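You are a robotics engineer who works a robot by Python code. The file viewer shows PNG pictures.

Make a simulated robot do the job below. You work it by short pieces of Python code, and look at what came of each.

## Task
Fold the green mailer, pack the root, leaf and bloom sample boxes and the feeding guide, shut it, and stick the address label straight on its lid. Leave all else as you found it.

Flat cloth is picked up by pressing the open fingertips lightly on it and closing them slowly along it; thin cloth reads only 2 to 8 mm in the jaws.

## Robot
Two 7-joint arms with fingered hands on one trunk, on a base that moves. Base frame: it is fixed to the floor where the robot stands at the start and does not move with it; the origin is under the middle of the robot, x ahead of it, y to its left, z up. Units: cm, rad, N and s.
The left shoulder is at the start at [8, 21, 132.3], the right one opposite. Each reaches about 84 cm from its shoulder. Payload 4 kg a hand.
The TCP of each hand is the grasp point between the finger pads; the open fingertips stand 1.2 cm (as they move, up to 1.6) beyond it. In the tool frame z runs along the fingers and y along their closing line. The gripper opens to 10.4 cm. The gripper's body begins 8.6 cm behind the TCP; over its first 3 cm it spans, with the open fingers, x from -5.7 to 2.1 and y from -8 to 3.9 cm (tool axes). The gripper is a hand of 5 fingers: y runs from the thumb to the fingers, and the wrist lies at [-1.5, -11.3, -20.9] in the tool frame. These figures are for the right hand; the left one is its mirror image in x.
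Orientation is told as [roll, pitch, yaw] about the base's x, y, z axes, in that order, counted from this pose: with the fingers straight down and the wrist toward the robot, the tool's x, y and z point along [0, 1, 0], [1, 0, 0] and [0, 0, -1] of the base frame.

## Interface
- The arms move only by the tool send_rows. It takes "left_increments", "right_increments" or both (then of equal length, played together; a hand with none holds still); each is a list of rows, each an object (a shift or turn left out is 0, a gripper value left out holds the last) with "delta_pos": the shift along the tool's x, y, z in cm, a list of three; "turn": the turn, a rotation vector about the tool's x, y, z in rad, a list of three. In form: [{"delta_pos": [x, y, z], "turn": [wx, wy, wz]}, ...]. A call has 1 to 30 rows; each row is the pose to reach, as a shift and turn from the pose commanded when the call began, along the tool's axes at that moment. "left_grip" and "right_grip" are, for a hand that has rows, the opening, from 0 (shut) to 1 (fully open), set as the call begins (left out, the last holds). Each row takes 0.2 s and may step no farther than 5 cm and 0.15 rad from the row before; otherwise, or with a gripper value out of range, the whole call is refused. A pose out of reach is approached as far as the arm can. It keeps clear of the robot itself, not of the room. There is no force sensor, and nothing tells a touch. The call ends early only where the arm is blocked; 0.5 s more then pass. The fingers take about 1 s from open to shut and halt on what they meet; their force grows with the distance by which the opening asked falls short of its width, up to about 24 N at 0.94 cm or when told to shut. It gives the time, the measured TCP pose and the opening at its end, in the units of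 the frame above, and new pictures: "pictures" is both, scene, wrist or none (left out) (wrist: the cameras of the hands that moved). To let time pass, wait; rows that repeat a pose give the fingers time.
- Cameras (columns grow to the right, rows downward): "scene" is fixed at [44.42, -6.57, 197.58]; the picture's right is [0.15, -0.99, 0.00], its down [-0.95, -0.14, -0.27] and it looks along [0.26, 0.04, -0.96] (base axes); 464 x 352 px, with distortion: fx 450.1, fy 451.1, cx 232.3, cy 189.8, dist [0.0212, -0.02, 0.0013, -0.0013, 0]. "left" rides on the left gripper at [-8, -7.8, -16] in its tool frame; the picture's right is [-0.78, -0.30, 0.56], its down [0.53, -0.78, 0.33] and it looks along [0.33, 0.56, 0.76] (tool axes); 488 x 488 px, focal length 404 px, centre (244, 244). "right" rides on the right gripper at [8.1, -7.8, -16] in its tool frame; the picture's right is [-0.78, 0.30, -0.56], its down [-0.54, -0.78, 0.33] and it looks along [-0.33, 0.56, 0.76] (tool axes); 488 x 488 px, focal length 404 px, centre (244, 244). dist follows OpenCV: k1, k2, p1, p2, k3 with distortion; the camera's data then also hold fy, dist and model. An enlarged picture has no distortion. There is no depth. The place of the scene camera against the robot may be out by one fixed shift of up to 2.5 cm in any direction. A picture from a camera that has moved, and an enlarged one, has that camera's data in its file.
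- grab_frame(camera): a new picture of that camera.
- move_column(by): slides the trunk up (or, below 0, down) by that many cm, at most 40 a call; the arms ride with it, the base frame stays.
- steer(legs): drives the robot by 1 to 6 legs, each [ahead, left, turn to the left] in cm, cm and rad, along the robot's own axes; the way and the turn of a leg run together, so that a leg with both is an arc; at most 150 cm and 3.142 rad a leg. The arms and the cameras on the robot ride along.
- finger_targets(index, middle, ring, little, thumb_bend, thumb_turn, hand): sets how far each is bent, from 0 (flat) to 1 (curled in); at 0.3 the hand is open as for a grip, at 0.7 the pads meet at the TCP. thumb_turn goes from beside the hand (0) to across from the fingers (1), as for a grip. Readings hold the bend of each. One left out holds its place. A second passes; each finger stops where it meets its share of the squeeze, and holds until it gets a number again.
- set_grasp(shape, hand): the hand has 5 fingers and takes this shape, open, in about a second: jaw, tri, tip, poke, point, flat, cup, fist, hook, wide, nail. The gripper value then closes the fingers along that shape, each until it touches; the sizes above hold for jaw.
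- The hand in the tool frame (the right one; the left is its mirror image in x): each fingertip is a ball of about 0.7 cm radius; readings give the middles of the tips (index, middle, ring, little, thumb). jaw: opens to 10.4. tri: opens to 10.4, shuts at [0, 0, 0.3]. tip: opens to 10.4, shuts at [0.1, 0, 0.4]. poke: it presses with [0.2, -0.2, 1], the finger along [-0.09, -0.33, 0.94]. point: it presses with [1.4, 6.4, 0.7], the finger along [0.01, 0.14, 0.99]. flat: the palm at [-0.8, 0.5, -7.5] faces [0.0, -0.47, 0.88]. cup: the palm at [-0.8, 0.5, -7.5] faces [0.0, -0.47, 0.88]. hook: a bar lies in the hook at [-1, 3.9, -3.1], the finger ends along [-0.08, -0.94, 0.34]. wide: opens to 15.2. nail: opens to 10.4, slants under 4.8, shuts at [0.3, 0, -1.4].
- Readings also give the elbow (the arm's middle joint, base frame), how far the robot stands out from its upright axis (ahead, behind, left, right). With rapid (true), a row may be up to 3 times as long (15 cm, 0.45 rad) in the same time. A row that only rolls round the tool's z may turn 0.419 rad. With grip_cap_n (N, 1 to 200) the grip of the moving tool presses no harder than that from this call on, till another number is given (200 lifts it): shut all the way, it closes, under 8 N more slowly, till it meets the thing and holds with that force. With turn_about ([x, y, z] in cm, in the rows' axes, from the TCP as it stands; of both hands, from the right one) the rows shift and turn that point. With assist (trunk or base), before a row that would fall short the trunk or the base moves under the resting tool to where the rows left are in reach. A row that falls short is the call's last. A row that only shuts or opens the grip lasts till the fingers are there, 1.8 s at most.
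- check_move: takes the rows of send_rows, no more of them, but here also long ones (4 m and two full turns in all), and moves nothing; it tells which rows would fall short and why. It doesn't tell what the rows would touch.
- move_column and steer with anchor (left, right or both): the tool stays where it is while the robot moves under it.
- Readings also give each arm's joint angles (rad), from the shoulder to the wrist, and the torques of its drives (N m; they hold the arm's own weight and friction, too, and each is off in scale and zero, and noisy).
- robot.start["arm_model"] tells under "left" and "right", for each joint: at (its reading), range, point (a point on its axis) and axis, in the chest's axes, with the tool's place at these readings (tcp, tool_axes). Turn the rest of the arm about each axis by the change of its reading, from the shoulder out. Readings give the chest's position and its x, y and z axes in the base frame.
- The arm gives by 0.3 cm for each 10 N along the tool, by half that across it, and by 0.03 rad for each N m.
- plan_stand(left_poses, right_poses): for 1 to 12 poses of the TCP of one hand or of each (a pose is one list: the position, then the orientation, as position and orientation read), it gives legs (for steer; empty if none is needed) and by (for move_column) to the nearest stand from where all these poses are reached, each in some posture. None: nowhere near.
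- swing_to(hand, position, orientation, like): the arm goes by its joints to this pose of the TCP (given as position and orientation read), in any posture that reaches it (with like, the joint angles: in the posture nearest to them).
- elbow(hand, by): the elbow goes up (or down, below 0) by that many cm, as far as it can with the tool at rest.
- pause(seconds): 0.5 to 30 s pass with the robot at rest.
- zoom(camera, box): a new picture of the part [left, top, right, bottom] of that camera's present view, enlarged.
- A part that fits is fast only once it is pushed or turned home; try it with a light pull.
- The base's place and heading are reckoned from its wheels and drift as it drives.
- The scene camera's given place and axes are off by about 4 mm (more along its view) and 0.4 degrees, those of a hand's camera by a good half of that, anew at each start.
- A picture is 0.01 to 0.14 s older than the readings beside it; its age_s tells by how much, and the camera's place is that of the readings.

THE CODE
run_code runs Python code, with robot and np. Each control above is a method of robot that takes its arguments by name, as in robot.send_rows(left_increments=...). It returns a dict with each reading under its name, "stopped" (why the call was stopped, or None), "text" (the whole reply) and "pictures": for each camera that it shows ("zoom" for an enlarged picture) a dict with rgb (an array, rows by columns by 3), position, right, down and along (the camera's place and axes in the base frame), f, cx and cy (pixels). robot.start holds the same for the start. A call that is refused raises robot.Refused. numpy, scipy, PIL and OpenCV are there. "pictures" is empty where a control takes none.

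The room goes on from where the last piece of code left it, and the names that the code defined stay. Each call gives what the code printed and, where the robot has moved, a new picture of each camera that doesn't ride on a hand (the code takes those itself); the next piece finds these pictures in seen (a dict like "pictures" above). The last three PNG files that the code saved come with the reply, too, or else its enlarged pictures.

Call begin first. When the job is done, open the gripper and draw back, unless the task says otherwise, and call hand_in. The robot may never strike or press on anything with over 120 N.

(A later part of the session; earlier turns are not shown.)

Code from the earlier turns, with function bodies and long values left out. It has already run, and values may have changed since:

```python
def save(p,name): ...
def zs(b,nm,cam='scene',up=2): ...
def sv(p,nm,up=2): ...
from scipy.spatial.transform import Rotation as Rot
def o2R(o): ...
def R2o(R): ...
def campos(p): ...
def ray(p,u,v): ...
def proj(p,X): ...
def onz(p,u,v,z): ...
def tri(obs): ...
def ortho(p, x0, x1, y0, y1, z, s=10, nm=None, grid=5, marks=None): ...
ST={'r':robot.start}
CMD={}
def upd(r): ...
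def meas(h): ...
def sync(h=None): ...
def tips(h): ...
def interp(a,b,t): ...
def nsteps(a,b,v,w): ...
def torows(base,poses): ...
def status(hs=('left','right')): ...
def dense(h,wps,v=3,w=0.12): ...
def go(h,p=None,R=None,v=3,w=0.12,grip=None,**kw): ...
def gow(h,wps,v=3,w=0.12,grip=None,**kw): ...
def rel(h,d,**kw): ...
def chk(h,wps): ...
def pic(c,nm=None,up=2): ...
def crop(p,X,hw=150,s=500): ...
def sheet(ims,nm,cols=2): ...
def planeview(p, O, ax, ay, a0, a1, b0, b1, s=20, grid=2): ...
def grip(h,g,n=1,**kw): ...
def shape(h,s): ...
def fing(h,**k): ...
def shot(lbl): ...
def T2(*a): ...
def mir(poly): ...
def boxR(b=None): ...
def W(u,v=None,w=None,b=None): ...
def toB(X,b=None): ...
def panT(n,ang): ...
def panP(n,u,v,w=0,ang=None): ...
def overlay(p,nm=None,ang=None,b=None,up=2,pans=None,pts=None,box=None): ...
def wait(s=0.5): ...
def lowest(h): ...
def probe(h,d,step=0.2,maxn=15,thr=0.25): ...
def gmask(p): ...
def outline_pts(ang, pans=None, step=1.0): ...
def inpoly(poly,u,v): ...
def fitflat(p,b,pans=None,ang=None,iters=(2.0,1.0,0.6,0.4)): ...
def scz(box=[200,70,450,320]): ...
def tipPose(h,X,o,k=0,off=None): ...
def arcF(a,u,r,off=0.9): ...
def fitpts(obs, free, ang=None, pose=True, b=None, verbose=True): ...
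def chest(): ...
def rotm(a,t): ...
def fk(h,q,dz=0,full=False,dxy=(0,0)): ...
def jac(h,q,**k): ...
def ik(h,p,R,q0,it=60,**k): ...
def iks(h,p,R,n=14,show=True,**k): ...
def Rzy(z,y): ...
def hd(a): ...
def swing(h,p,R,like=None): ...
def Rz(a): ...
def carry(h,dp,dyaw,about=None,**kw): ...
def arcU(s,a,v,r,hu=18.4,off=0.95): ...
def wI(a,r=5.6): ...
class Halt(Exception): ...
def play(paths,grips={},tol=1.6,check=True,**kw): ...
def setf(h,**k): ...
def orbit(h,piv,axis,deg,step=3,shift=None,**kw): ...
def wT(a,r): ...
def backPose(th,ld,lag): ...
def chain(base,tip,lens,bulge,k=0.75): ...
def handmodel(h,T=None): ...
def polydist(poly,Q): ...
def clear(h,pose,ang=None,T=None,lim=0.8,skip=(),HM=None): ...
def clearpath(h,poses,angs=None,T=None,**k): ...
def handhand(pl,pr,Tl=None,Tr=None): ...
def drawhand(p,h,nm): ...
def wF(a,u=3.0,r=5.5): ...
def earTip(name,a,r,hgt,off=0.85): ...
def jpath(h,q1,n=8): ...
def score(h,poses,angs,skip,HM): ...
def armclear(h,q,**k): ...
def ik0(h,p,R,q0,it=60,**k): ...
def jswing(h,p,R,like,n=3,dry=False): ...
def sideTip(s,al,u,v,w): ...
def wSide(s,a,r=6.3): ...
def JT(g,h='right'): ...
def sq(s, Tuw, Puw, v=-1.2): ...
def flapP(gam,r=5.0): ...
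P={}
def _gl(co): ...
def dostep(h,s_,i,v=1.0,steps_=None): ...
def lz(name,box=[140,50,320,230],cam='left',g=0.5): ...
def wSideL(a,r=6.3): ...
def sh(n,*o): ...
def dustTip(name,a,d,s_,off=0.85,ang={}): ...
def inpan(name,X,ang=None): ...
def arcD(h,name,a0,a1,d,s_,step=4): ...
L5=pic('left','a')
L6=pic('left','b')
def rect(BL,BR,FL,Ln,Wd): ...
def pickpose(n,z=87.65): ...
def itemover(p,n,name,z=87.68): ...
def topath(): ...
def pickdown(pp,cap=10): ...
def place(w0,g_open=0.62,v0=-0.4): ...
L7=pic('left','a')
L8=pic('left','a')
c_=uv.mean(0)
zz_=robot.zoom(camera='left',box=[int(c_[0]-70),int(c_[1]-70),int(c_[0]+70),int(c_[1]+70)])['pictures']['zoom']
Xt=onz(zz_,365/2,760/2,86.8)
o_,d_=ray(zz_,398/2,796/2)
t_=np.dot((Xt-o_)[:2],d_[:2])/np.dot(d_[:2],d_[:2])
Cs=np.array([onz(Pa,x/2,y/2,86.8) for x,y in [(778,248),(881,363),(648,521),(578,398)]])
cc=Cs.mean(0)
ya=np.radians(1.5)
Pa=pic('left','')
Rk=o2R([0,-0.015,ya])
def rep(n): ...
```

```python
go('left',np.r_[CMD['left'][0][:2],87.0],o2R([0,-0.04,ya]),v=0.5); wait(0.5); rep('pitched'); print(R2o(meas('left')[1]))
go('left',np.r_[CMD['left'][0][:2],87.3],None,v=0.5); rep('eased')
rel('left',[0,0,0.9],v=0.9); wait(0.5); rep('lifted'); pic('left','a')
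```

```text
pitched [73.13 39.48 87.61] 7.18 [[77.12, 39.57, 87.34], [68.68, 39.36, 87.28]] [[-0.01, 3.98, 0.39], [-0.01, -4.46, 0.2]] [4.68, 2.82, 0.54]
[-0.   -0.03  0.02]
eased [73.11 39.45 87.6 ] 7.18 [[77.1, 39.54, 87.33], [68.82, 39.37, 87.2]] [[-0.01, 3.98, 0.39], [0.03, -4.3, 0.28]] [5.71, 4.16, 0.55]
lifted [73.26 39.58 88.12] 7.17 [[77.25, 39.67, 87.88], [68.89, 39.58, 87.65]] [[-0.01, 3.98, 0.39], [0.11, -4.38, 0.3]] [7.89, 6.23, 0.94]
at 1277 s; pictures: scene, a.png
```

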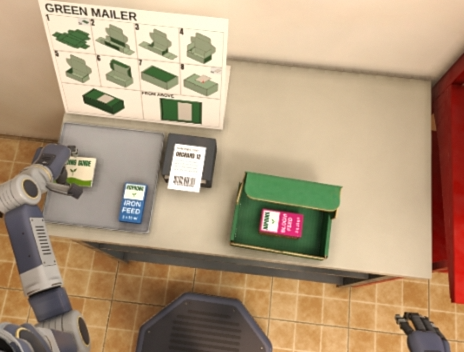

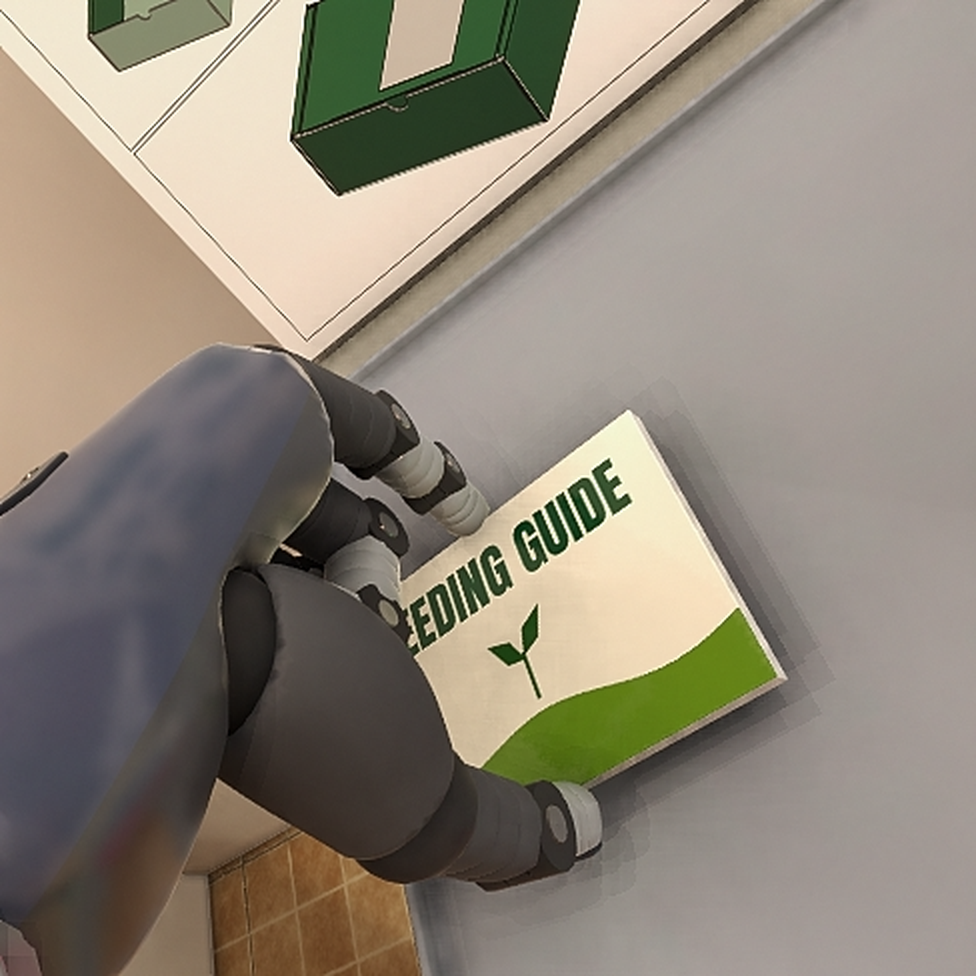

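```python
rel('left',[0,-0.6,0.3],v=0.5); rel('left',[0,-0.6,1.0],v=0.6); rep('up'); pic('left','a'); wait(3); rep('after 3 s'); pic('left','b')
```

```text
up [73.14 38.32 89.62] 5.85 [[76.65, 38.45, 89.34], [69.51, 38.19, 89.15]] [[0.04, 3.5, 0.41], [-0.03, -3.65, 0.33]] [7.75, 5.82, 0.83]
after 3 s [73.15 38.31 89.65] 5.85 [[76.66, 38.44, 89.37], [69.52, 38.18, 89.18]] [[0.04, 3.5, 0.41], [-0.03, -3.65, 0.33]] [7.6, 5.9, 0.88]
at 1285 s; pictures: scene, a.png, b.png
```

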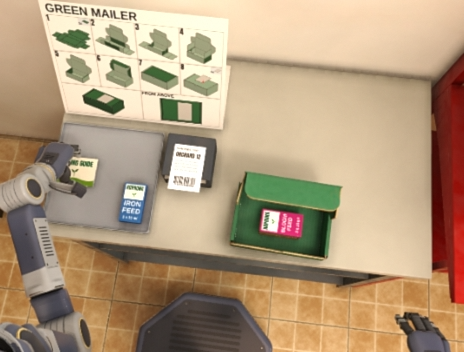

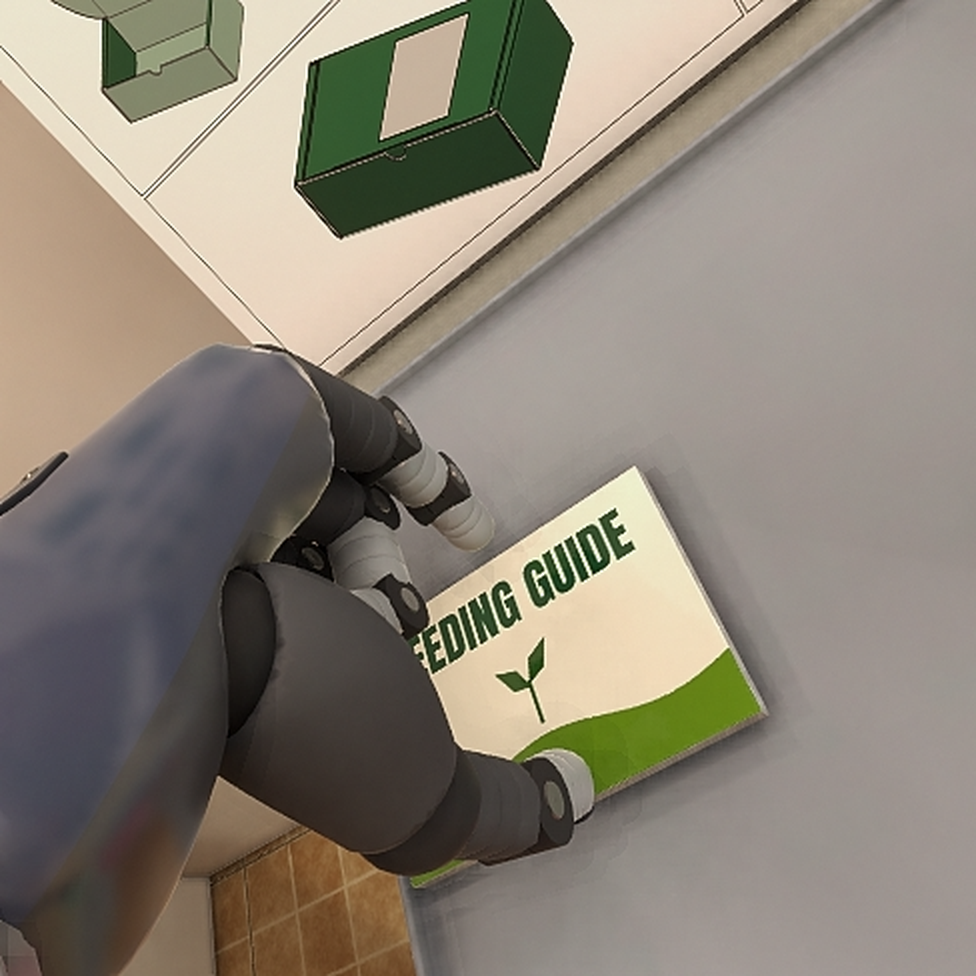

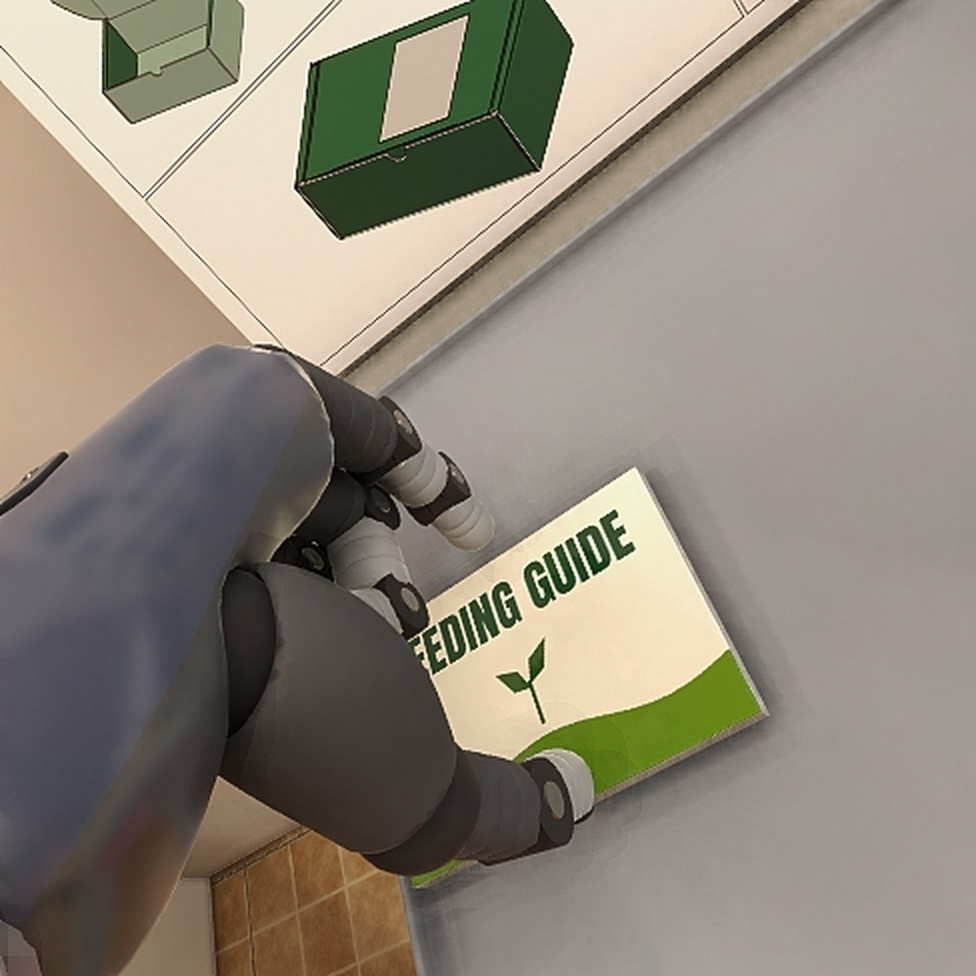

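```python
Pa=P['left']; Cs=np.array([onz(Pa,x/2,y/2,86.8) for x,y in [(636,467),(764,710),(412,884)]]); print(np.round(Cs,2))
print('rim crest FL corner',T2((L7,660,783),(L5,612,738)),'BL',T2((L7,513,314),(L8,549,452)),T2((L6,513,517),(L5,503,294)))
for zr in (86.8,87.0,87.2): print(zr,[np.round(onz(zz_,x/2,y/2,zr),2).tolist() for x,y in [(380,812),(700,935)]],[np.round(onz(L7,x/2,y/2,zr),2).tolist() for x,y in [(600,618),(640,742)]])
```

```text
[[77.04 34.37 86.8 ]
 [69.83 34.11 86.8 ]
 [69.6  44.5  86.8 ]]
rim crest FL corner (array([59.99, 45.08, 84.98]), [0.14, 0.14]) BL (array([85.49, 45.23, 86.47]), [0.0, 0.0]) (array([85.64, 44.9 , 86.82]), [0.14, 0.14])
86.8 [[68.78, 44.84, 86.8], [64.54, 44.77, 86.8]] [[66.26, 44.97, 86.8], [60.99, 44.76, 86.8]]
87.0 [[68.49, 44.93, 87.0], [64.31, 44.86, 87.0]] [[66.16, 44.88, 87.0], [60.93, 44.68, 87.0]]
87.2 [[68.21, 45.03, 87.2], [64.08, 44.96, 87.2]] [[66.06, 44.8, 87.2], [60.86, 44.6, 87.2]]
at 1285 s; pictures: none, as the robot has not moved
```

```python
Rk=o2R([0,-0.012,np.radians(1.5)]); pc=np.array([73.3,40.25])
grip('left',0.78,grip_cap_n=5); wait(0.8)
go('left',np.r_[pc,88.3],Rk,v=0.8); wait(0.5); rep('above')
go('left',np.r_[pc,87.3],Rk,v=0.4); wait(0.5); rep('down')
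grip('left',0.6,grip_cap_n=5); wait(1.0); rep('closed')
rel('left',[0,0,-0.15],v=0.5); rep('pressed')
if ST['r']['left_finger_gap']>6.9:
    rows=[(np.r_[pc+[0,-0.2],87.9],Rk),(np.r_[pc+[0,-0.2],88.7],Rk),(np.r_[pc+[0,0.3],88.8],Rk),(np.r_[pc+[0,2.0],88.7],Rk),(np.r_[pc+[0,3.4],88.4],Rk),(np.r_[pc+[0,3.4],88.15],Rk)]
    play({'left':rows},check=False); rep('hopped'); pic('left','a')
```

```text
above [73.31 40.37 88.22] 8.37 [[77.99, 40.39, 87.98], [68.42, 40.25, 87.78]] [[-0.09, 4.67, 0.32], [-0.01, -4.9, 0.36]] [7.88, 6.1, 0.84]
down [73.5  40.21 87.51] 8.29 [[78.17, 40.24, 87.25], [68.61, 40.08, 87.09]] [[-0.09, 4.67, 0.32], [-0.01, -4.9, 0.36]] [7.43, 5.26, 0.67]
closed [73.48 40.24 87.56] 7.15 [[77.44, 40.37, 87.08], [68.97, 40.14, 87.23]] [[0.04, 3.96, 0.53], [0.01, -4.51, 0.27]] [7.01, 4.35, 0.53]
pressed [73.49 40.25 87.56] 7.15 [[77.45, 40.39, 87.09], [68.99, 40.15, 87.23]] [[0.04, 3.96, 0.53], [0.01, -4.51, 0.27]] [6.3, 3.52, 0.55]
hopped [73.06 43.93 88.2 ] 6.07 [[76.87, 43.96, 87.86], [69.17, 43.84, 87.77]] [[-0.06, 3.81, 0.39], [0.01, -3.9, 0.38]] [8.43, 6.46, 0.83]
at 1297 s; pictures: scene, a.png
```

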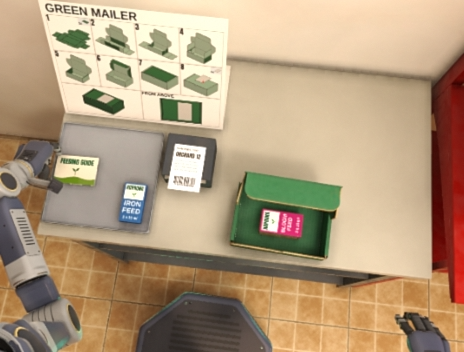

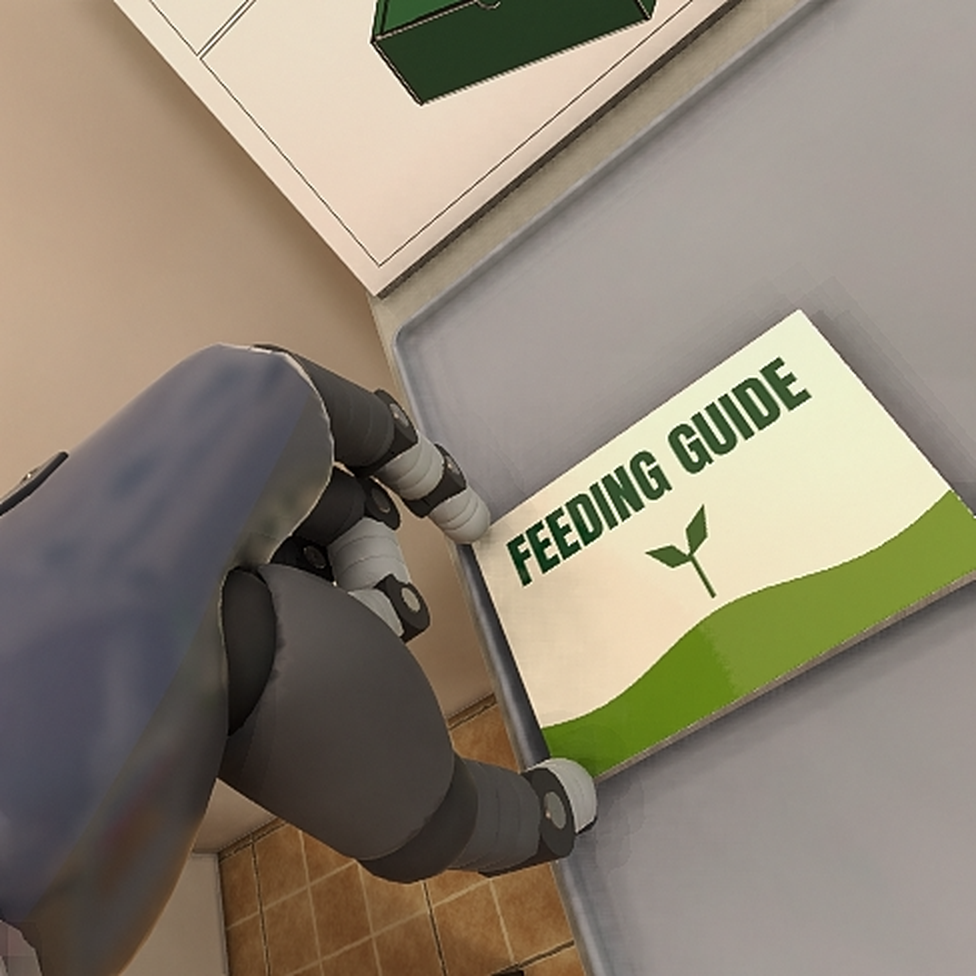

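```python
rel('left',[0,0,0.6],v=0.6); grip('left',0.75); wait(0.8)
Rk=o2R([0,-0.036,np.radians(1.5)]); pc=np.array([73.35,39.1])
go('left',np.r_[pc,88.4],Rk,v=1.0); wait(0.5); rep('above')
go('left',np.r_[pc,87.45],Rk,v=0.4); wait(0.5); rep('down')
grip('left',0.0,grip_cap_n=4); wait(2.0); rep('closed'); print(R2o(meas('left')[1]))
rel('left',[0,0,-0.3],v=0.5); wait(1.0); rep('pressed')
lz('z0',[200,230,280,310],'left',0.8); lz('z1',[240,360,330,450],'left',0.8)
```

```text
above [73.33 39.34 88.36] 7.56 [[77.94, 39.38, 88.06], [68.64, 39.23, 87.93]] [[-0.08, 4.6, 0.47], [0.02, -4.7, 0.26]] [7.88, 6.41, 0.82]
down [73.49 39.18 87.55] 7.6 [[78.1, 39.22, 87.24], [68.8, 39.08, 87.13]] [[-0.08, 4.6, 0.47], [0.02, -4.7, 0.26]] [7.03, 5.39, 0.52]
closed [73.29 39.15 87.75] 6.62 [[77.02, 39.26, 87.44], [68.85, 39.03, 87.31]] [[0.01, 3.72, 0.46], [0.0, -4.46, 0.27]] [6.45, 4.89, 0.69]
[ 0.   -0.04  0.03]
pressed [73.29 39.15 87.74] 6.61 [[77.02, 39.26, 87.43], [68.85, 39.03, 87.3]] [[0.01, 3.72, 0.46], [0.0, -4.46, 0.27]] [5.36, 3.41, 0.36]
at 1311 s; pictures: scene, z0.png, z1.png
```

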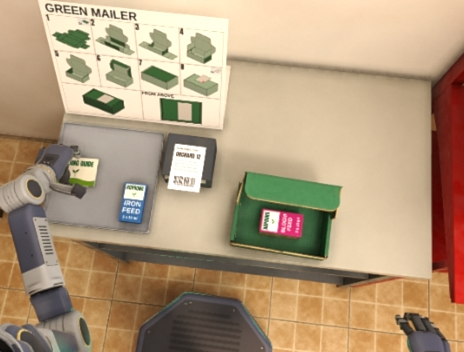

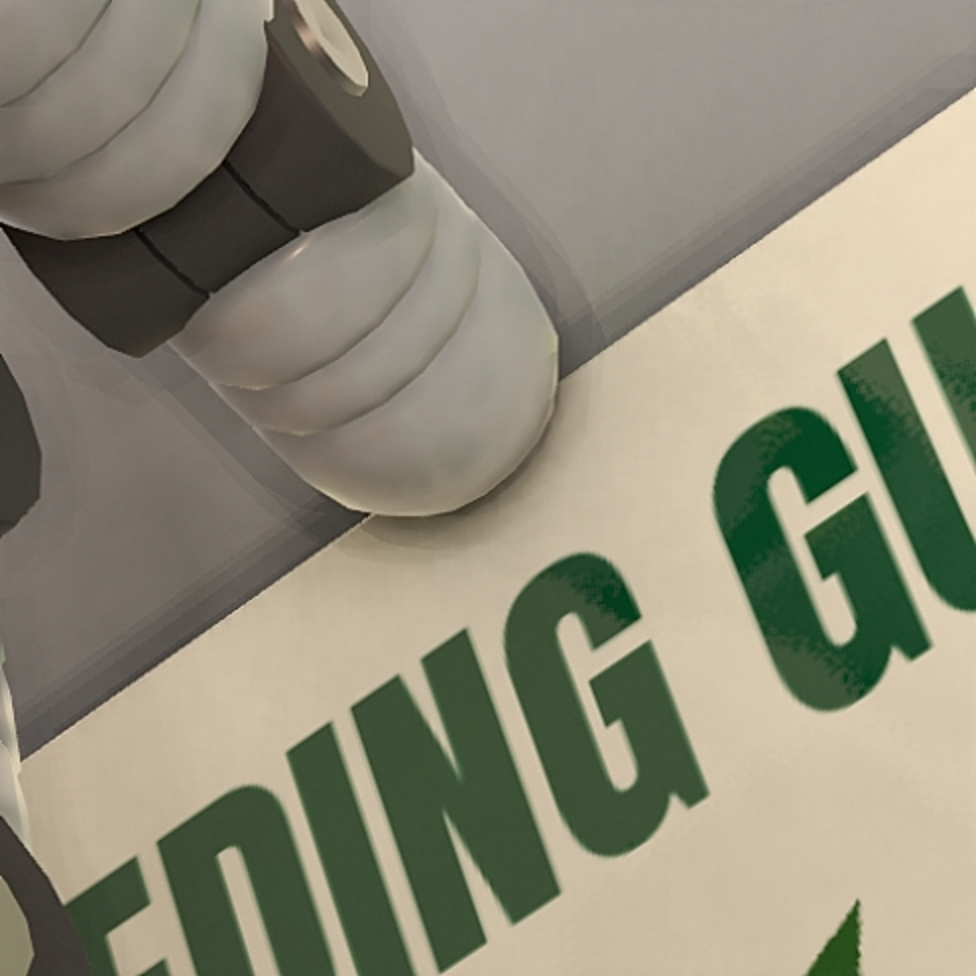

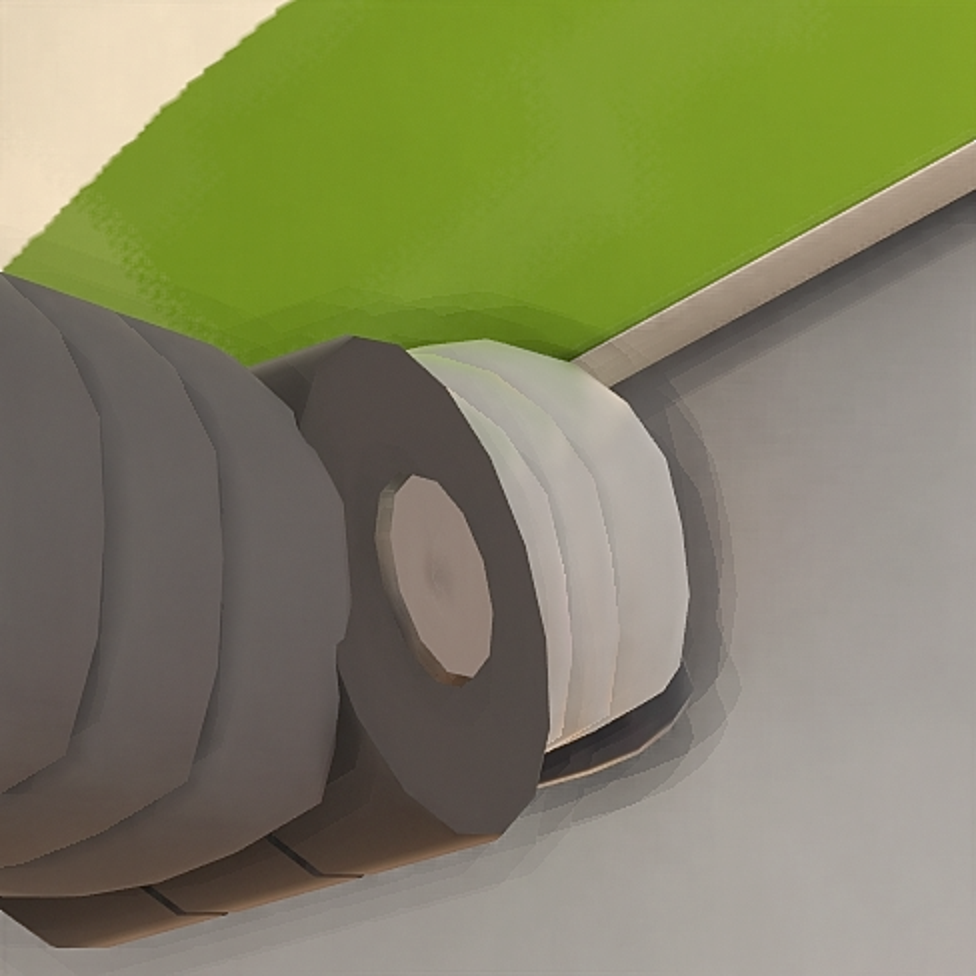

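```python
rel('left',[0,0,0.9],v=0.6); grip('left',0.75,grip_cap_n=24); wait(0.8)
Rk=o2R([0,-0.025,np.radians(1.5)])
go('left',np.r_[pc,87.25],Rk,v=0.4); wait(0.5); rep('down')
grip('left',0.672); wait(1.5); rep('closed')
rel('left',[0,0,0.5],v=0.3); rep('lift0'); rel('left',[0,0,0.6],v=0.3); wait(0.5); rep('lift'); pic('left','a')
```

```text
down [73.32 39.14 87.85] 7.79 [[77.88, 39.2, 87.55], [68.68, 39.05, 87.48]] [[-0.07, 4.56, 0.35], [0.04, -4.64, 0.31]] [4.66, 2.51, 0.11]
closed [73.55 39.17 87.88] 6.82 [[77.77, 39.36, 87.61], [69.24, 39.15, 87.53]] [[0.08, 4.22, 0.34], [0.09, -4.31, 0.28]] [2.89, 1.67, -0.63]
lift0 [73.34 39.14 87.91] 6.97 [[77.56, 39.33, 87.66], [68.88, 38.89, 87.53]] [[0.08, 4.22, 0.34], [-0.13, -4.47, 0.28]] [5.54, 4.48, 0.33]
lift [73.45 39.12 88.35] 7.16 [[77.67, 39.31, 88.12], [69.19, 39.02, 87.95]] [[0.08, 4.22, 0.34], [0.01, -4.27, 0.29]] [7.85, 6.13, 0.85]
at 1325 s; pictures: scene, a.png
```

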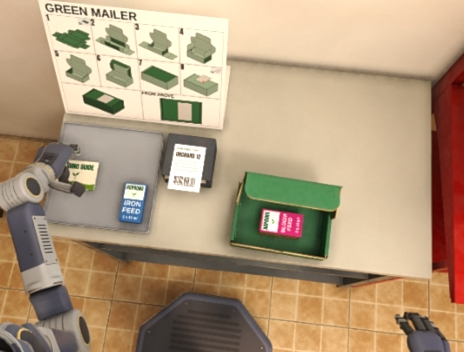

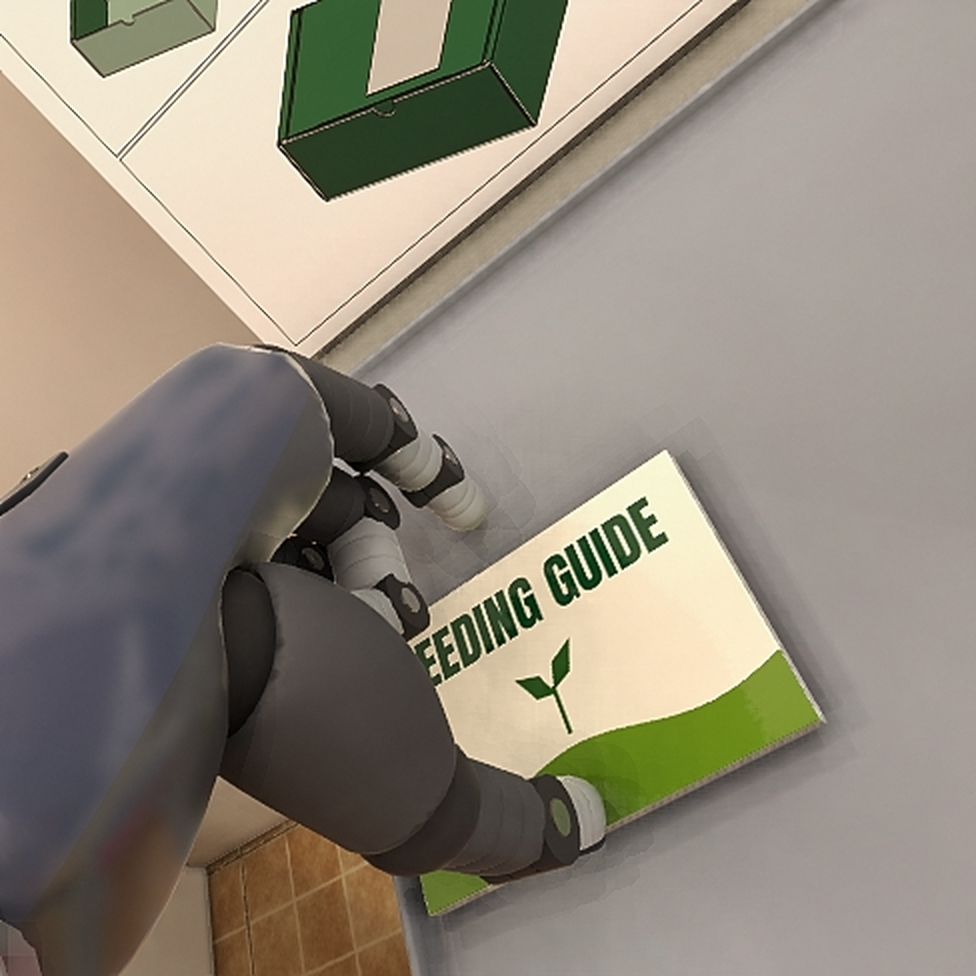

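```python
import cv2
def findcard(zt=86.8,move=True,name='c'):
    if move:
        gow('left',[(np.r_[CMD['left'][0][:2],max(92,CMD['left'][0][2])],None),(np.array([65,47.5,96.]),o2R([0,-0.05,0.0]))],v=2.5); wait(0.5)
    p_=pic('left','')
    xs=np.arange(62,86,0.04); ys=np.arange(27,50,0.04); X,Y=np.meshgrid(xs,ys,indexing='ij')
    uv=proj(p_,np.stack([X.ravel(),Y.ravel(),np.full(X.size,zt)],1)).astype('float32')
    im=cv2.remap(np.asarray(p_['rgb']).astype('uint8'),uv[:,0].reshape(X.shape)-0.5,uv[:,1].reshape(X.shape)-0.5,cv2.INTER_LINEAR).astype(int)
    r_,g_,b_=im[...,0],im[...,1],im[...,2]
    m=(((g_>195)&(g_>r_-22))|((g_>b_+40)&(g_>r_))).astype('uint8'); m=cv2.morphologyEx(m,cv2.MORPH_CLOSE,np.ones((9,9),'uint8'))
    cs,_=cv2.findContours(m,cv2.RETR_EXTERNAL,cv2.CHAIN_APPROX_NONE); c=max(cs,key=cv2.contourArea); rc=cv2.minAreaRect(c); bx=cv2.boxPoints(rc)
    Cs=np.stack([xs[0]+bx[:,1]*0.04,ys[0]+bx[:,0]*0.04],1); e=[Cs[1]-Cs[0],Cs[2]-Cs[1]]; e.sort(key=np.linalg.norm); d=e[0]*np.sign(e[0][0]); ya_=np.arctan2(d[1],d[0])
    overlay(p_,name,pans=[],pts=[np.r_[c_,zt] for c_ in Cs]); print('card',np.round(Cs.mean(0),2),'yaw %.1f'%np.degrees(ya_),'size',np.round([np.linalg.norm(x) for x in e],2))
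    return Cs.mean(0),ya_
cc,ya=findcard()
```

```text
card [72.35 39.17] yaw 2.4 size [ 7.32 10.39]
at 1330 s; pictures: scene, c.png
```

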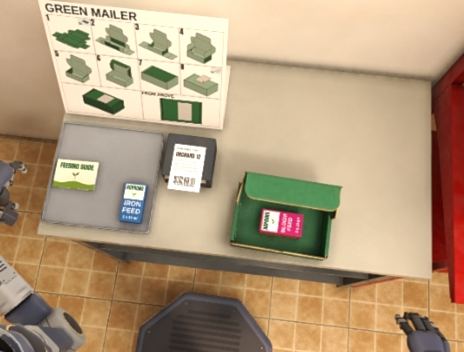

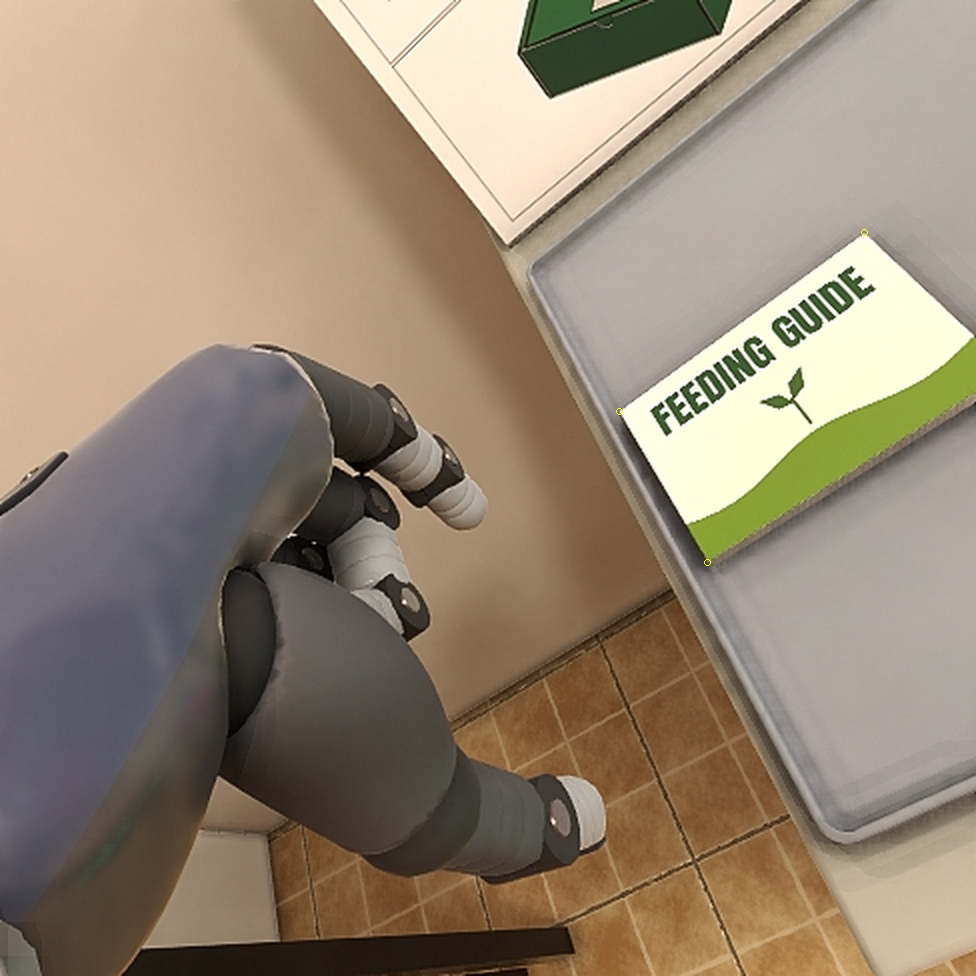

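```python
def trypinch(cc,ya,dy=0.0,g=0.672,pit=-0.025,zd=87.25):
    Rk=o2R([0,pit,ya]); pc=cc+np.array([-np.sin(ya),np.cos(ya)])*dy
    gow('left',[(np.r_[pc+[-1,2],92],Rk),(np.r_[pc,88.6],Rk)],v=2,grip=0.78); wait(0.5)
    e=(meas('left')[0]-CMD['left'][0])[:2]; pc=pc-e*0.7
    go('left',np.r_[pc,zd+0.2],Rk,v=0.4); wait(0.5); rep('down')
    grip('left',g); wait(1.2); rep('closed')
    go('left',np.r_[pc,zd],Rk,v=0.4); wait(0.5); rep('pressed')
trypinch(cc,ya)
rel('left',[0,0,0.5],v=0.3); rep('lift0'); rel('left',[0,0,0.6],v=0.3); wait(0.5); rep('lift'); pic('left','a')
```

```text
down [72.35 39.06 87.59] 8.17 [[77.12, 39.23, 87.36], [67.53, 38.86, 87.21]] [[-0.04, 4.77, 0.33], [0.01, -4.83, 0.27]] [7.26, 5.59, 0.61]
closed [72.34 39.06 87.58] 6.61 [[76.46, 39.21, 87.27], [67.96, 38.89, 87.3]] [[-0.03, 4.11, 0.41], [0.02, -4.39, 0.17]] [7.07, 5.34, 0.72]
pressed [72.35 39.1  87.56] 6.6 [[76.46, 39.26, 87.24], [67.97, 38.92, 87.3]] [[-0.03, 4.11, 0.41], [0.02, -4.39, 0.17]] [6.08, 4.54, 0.56]
lift0 [72.15 39.11 87.67] 6.6 [[76.27, 39.26, 87.36], [67.84, 38.91, 87.34]] [[-0.03, 4.11, 0.41], [-0.01, -4.32, 0.23]] [7.13, 6.21, 0.88]
lift [72.25 38.99 88.33] 6.84 [[76.48, 39.21, 88.02], [67.99, 38.77, 87.88]] [[0.03, 4.23, 0.41], [-0.03, -4.28, 0.35]] [7.72, 6.24, 0.85]
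at 1342 s; pictures: scene, a.png
```

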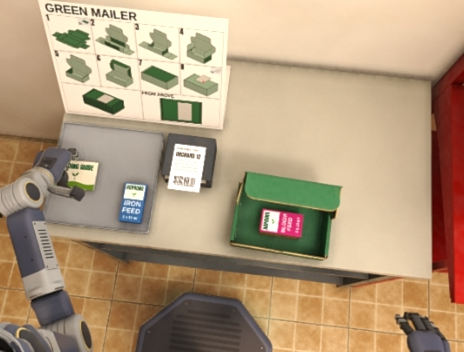

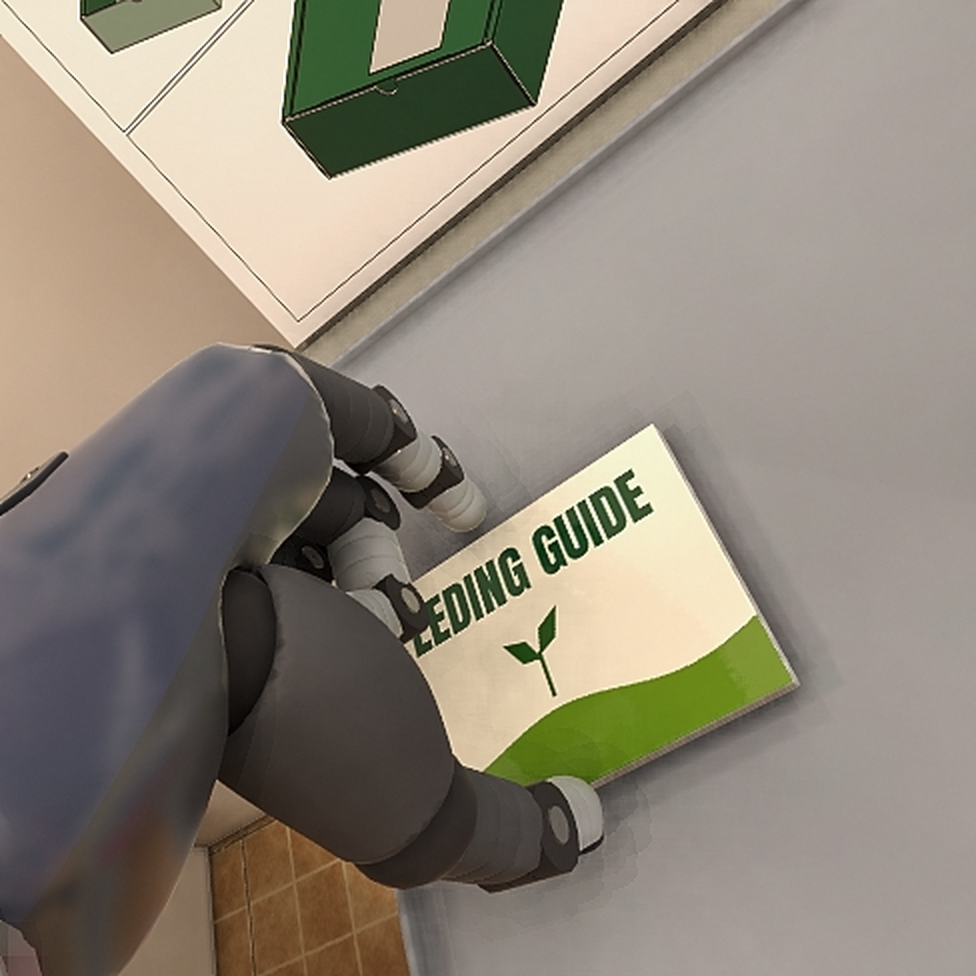

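```python
gow('left',[(np.r_[CMD['left'][0][:2],92],None),(np.array([65,47.5,96.]),o2R([0,-0.05,0.0]))],v=2.5)
shape('left','nail')
for g_ in (0.62,0.56,0.5,0.44):
    grip('left',g_); wait(1.0); print(g_,ST['r']['left_finger_gap'],np.round(np.array(ST['r']['left_fingertips'])[[0,4]],2).tolist(),ST['r']['left_bend'])
    if g_ in (0.56,): pic('left','n1')
t_=setf('left',index=0.12); print(np.round(t_,2).tolist(),ST['r']['left_bend']); pic('left','n2')
cc,ya=findcard(move=False)
```

```text
0.62 6.42 [[0.11, 3.85, -0.22], [0.04, -4.06, -0.29]] [0.47, 0.93, 0.95, 0.96, 0.4, 1.0]
0.56 5.81 [[-0.02, 3.65, -0.64], [0.06, -3.72, -0.7]] [0.52, 0.93, 0.95, 0.96, 0.38, 1.0]
0.5 5.26 [[-0.11, 3.3, -1.07], [-0.01, -3.42, -1.17]] [0.57, 0.93, 0.95, 0.96, 0.38, 1.0]
0.44 4.41 [[-0.05, 2.97, -1.36], [-0.07, -3.1, -1.39]] [0.61, 0.93, 0.95, 0.96, 0.39, 1.0]
[[-0.93, 8.25, -1.1], [0.91, -0.43, -4.71], [2.57, -0.75, -5.4], [3.68, -0.83, -6.18], [-0.07, -3.1, -1.39]] [0.12, 0.93, 0.95, 0.96, 0.39, 1.0]
card [72.27 39.21] yaw 2.5 size [ 7.37 10.46]
at 1362 s; pictures: scene, n1.png, n2.png, c.png
```

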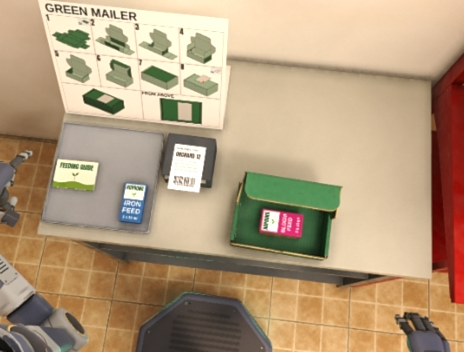

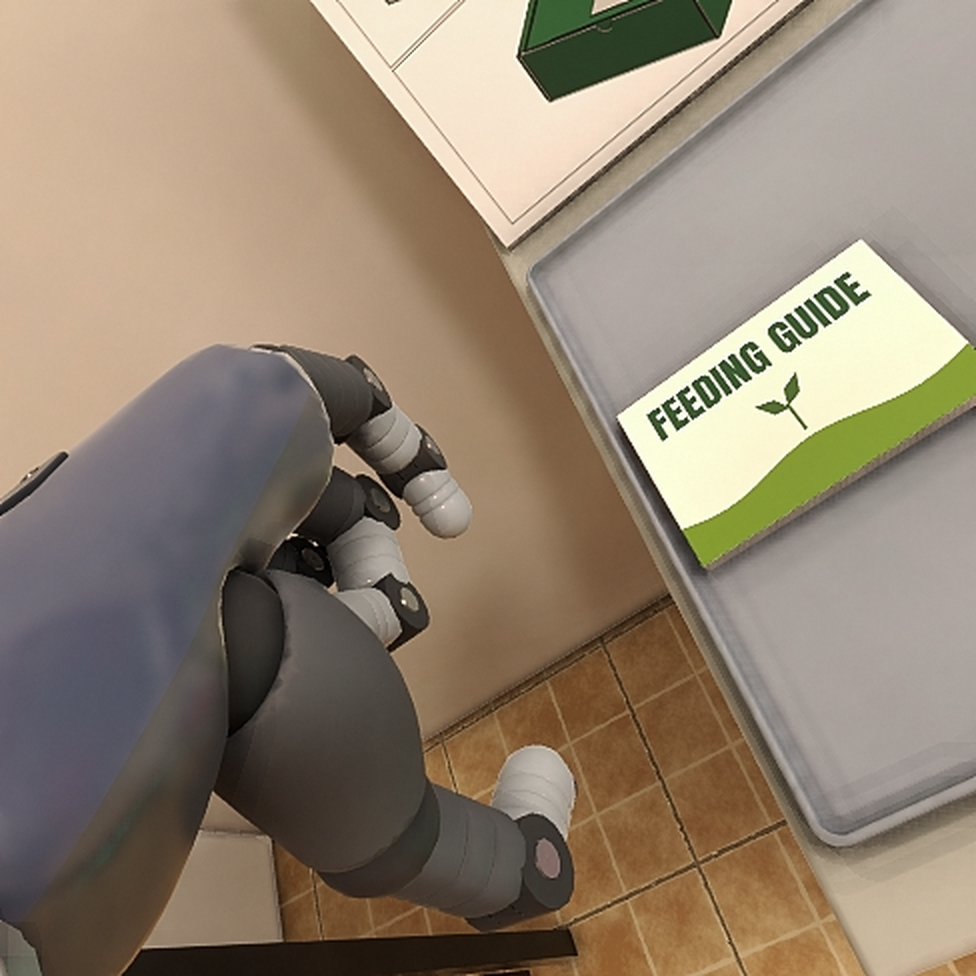

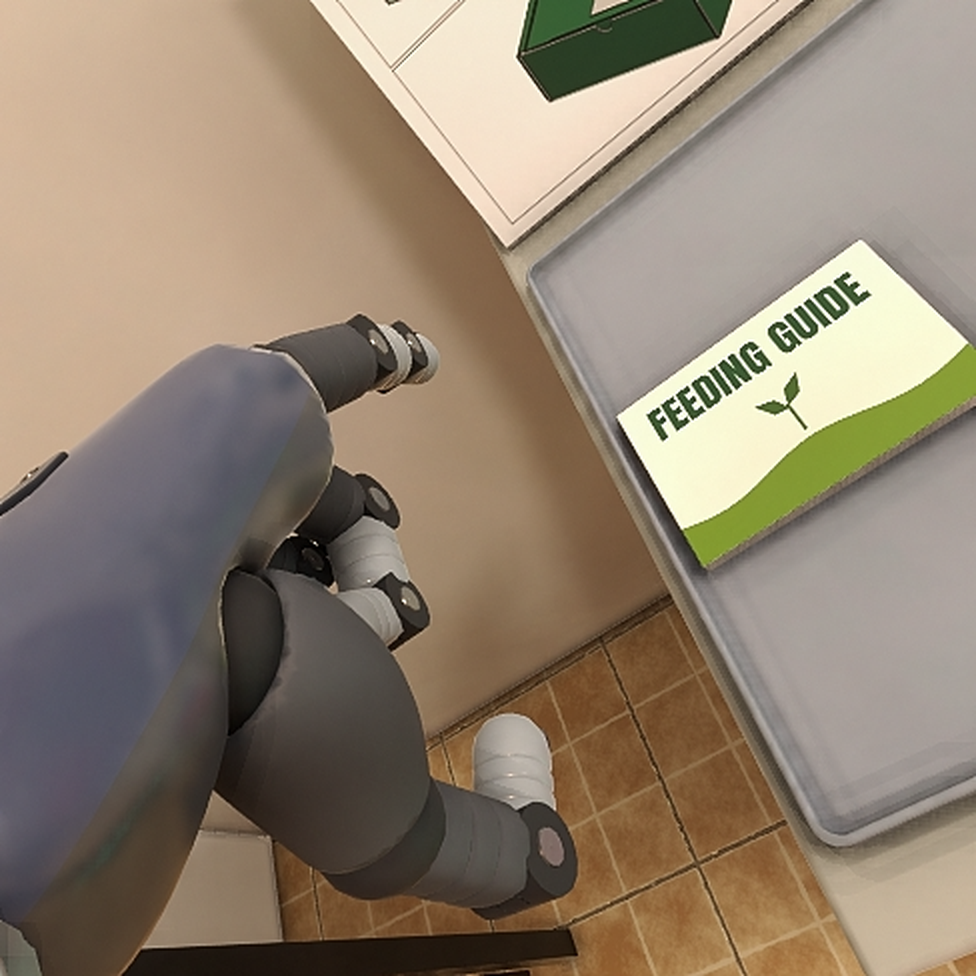

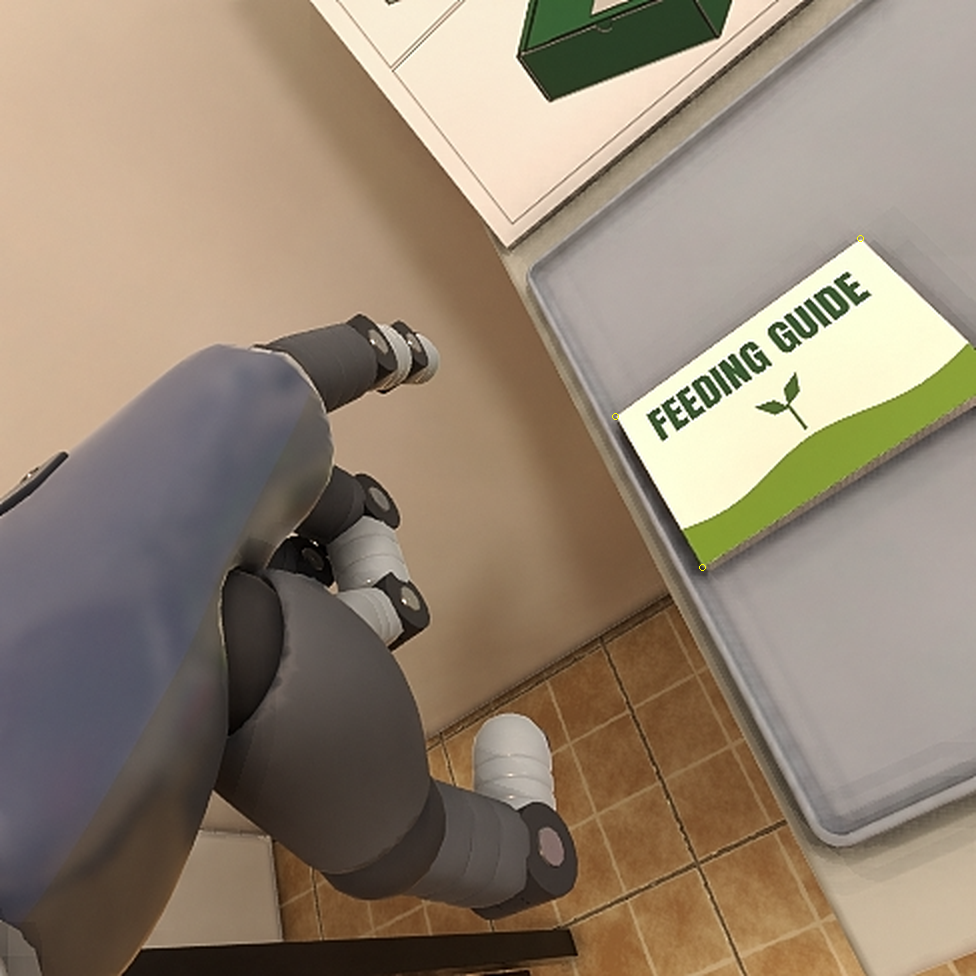

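```python
shape('left','tip'); grip('left',0.78,grip_cap_n=6); wait(1.0)
trypinch(cc,ya,g=0.55,pit=-0.02,zd=87.1)
def pivot(h,k,axis,ang,n=4,lift=0):
    p,R=CMD[h]; t=np.array(ST['r'][h+'_fingertips'][k]); X=p+R@t; ax=R[:,axis]
    return play({h:[(X+Rot.from_rotvec(ax*ang*s).as_matrix()@(p-X)+[0,0,lift*s],Rot.from_rotvec(ax*ang*s).as_matrix()@R) for s in np.arange(1,n+1)/n]},check=False)
pic('left','a')
pivot('left',4,0,-0.12,n=5,lift=0.3); wait(0.5); rep('index up'); pic('left','b'); wait(2); rep('2 s'); pic('left','c')
```

```text
down [72.45 39.19 87.44] 8.33 [[77.04, 39.47, 87.06], [67.54, 38.97, 87.1]] [[0.06, 4.59, 0.44], [0.01, -4.92, 0.27]] [6.52, 4.63, 0.51]
closed [72.34 39.17 87.66] 6.83 [[76.23, 39.38, 87.35], [67.84, 38.96, 87.26]] [[0.03, 3.89, 0.38], [0.0, -4.51, 0.32]] [6.16, 4.6, 0.64]
pressed [72.35 39.16 87.64] 6.79 [[76.24, 39.37, 87.31], [67.74, 38.95, 87.31]] [[0.03, 3.89, 0.38], [0.0, -4.62, 0.27]] [5.07, 3.46, 0.43]
index up [72.37 39.14 88.2 ] 6.14 [[75.85, 39.31, 88.3], [68.38, 38.99, 87.4]] [[0.02, 3.47, 0.37], [0.02, -4.06, 0.25]] [5.85, 5.11, 0.71]
2 s [72.36 39.15 88.2 ] 6.14 [[75.84, 39.32, 88.3], [68.37, 39.0, 87.41]] [[0.02, 3.47, 0.37], [0.02, -4.06, 0.25]] [5.85, 5.45, 0.74]
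at 1382 s; pictures: scene, a.png, b.png, c.png
```

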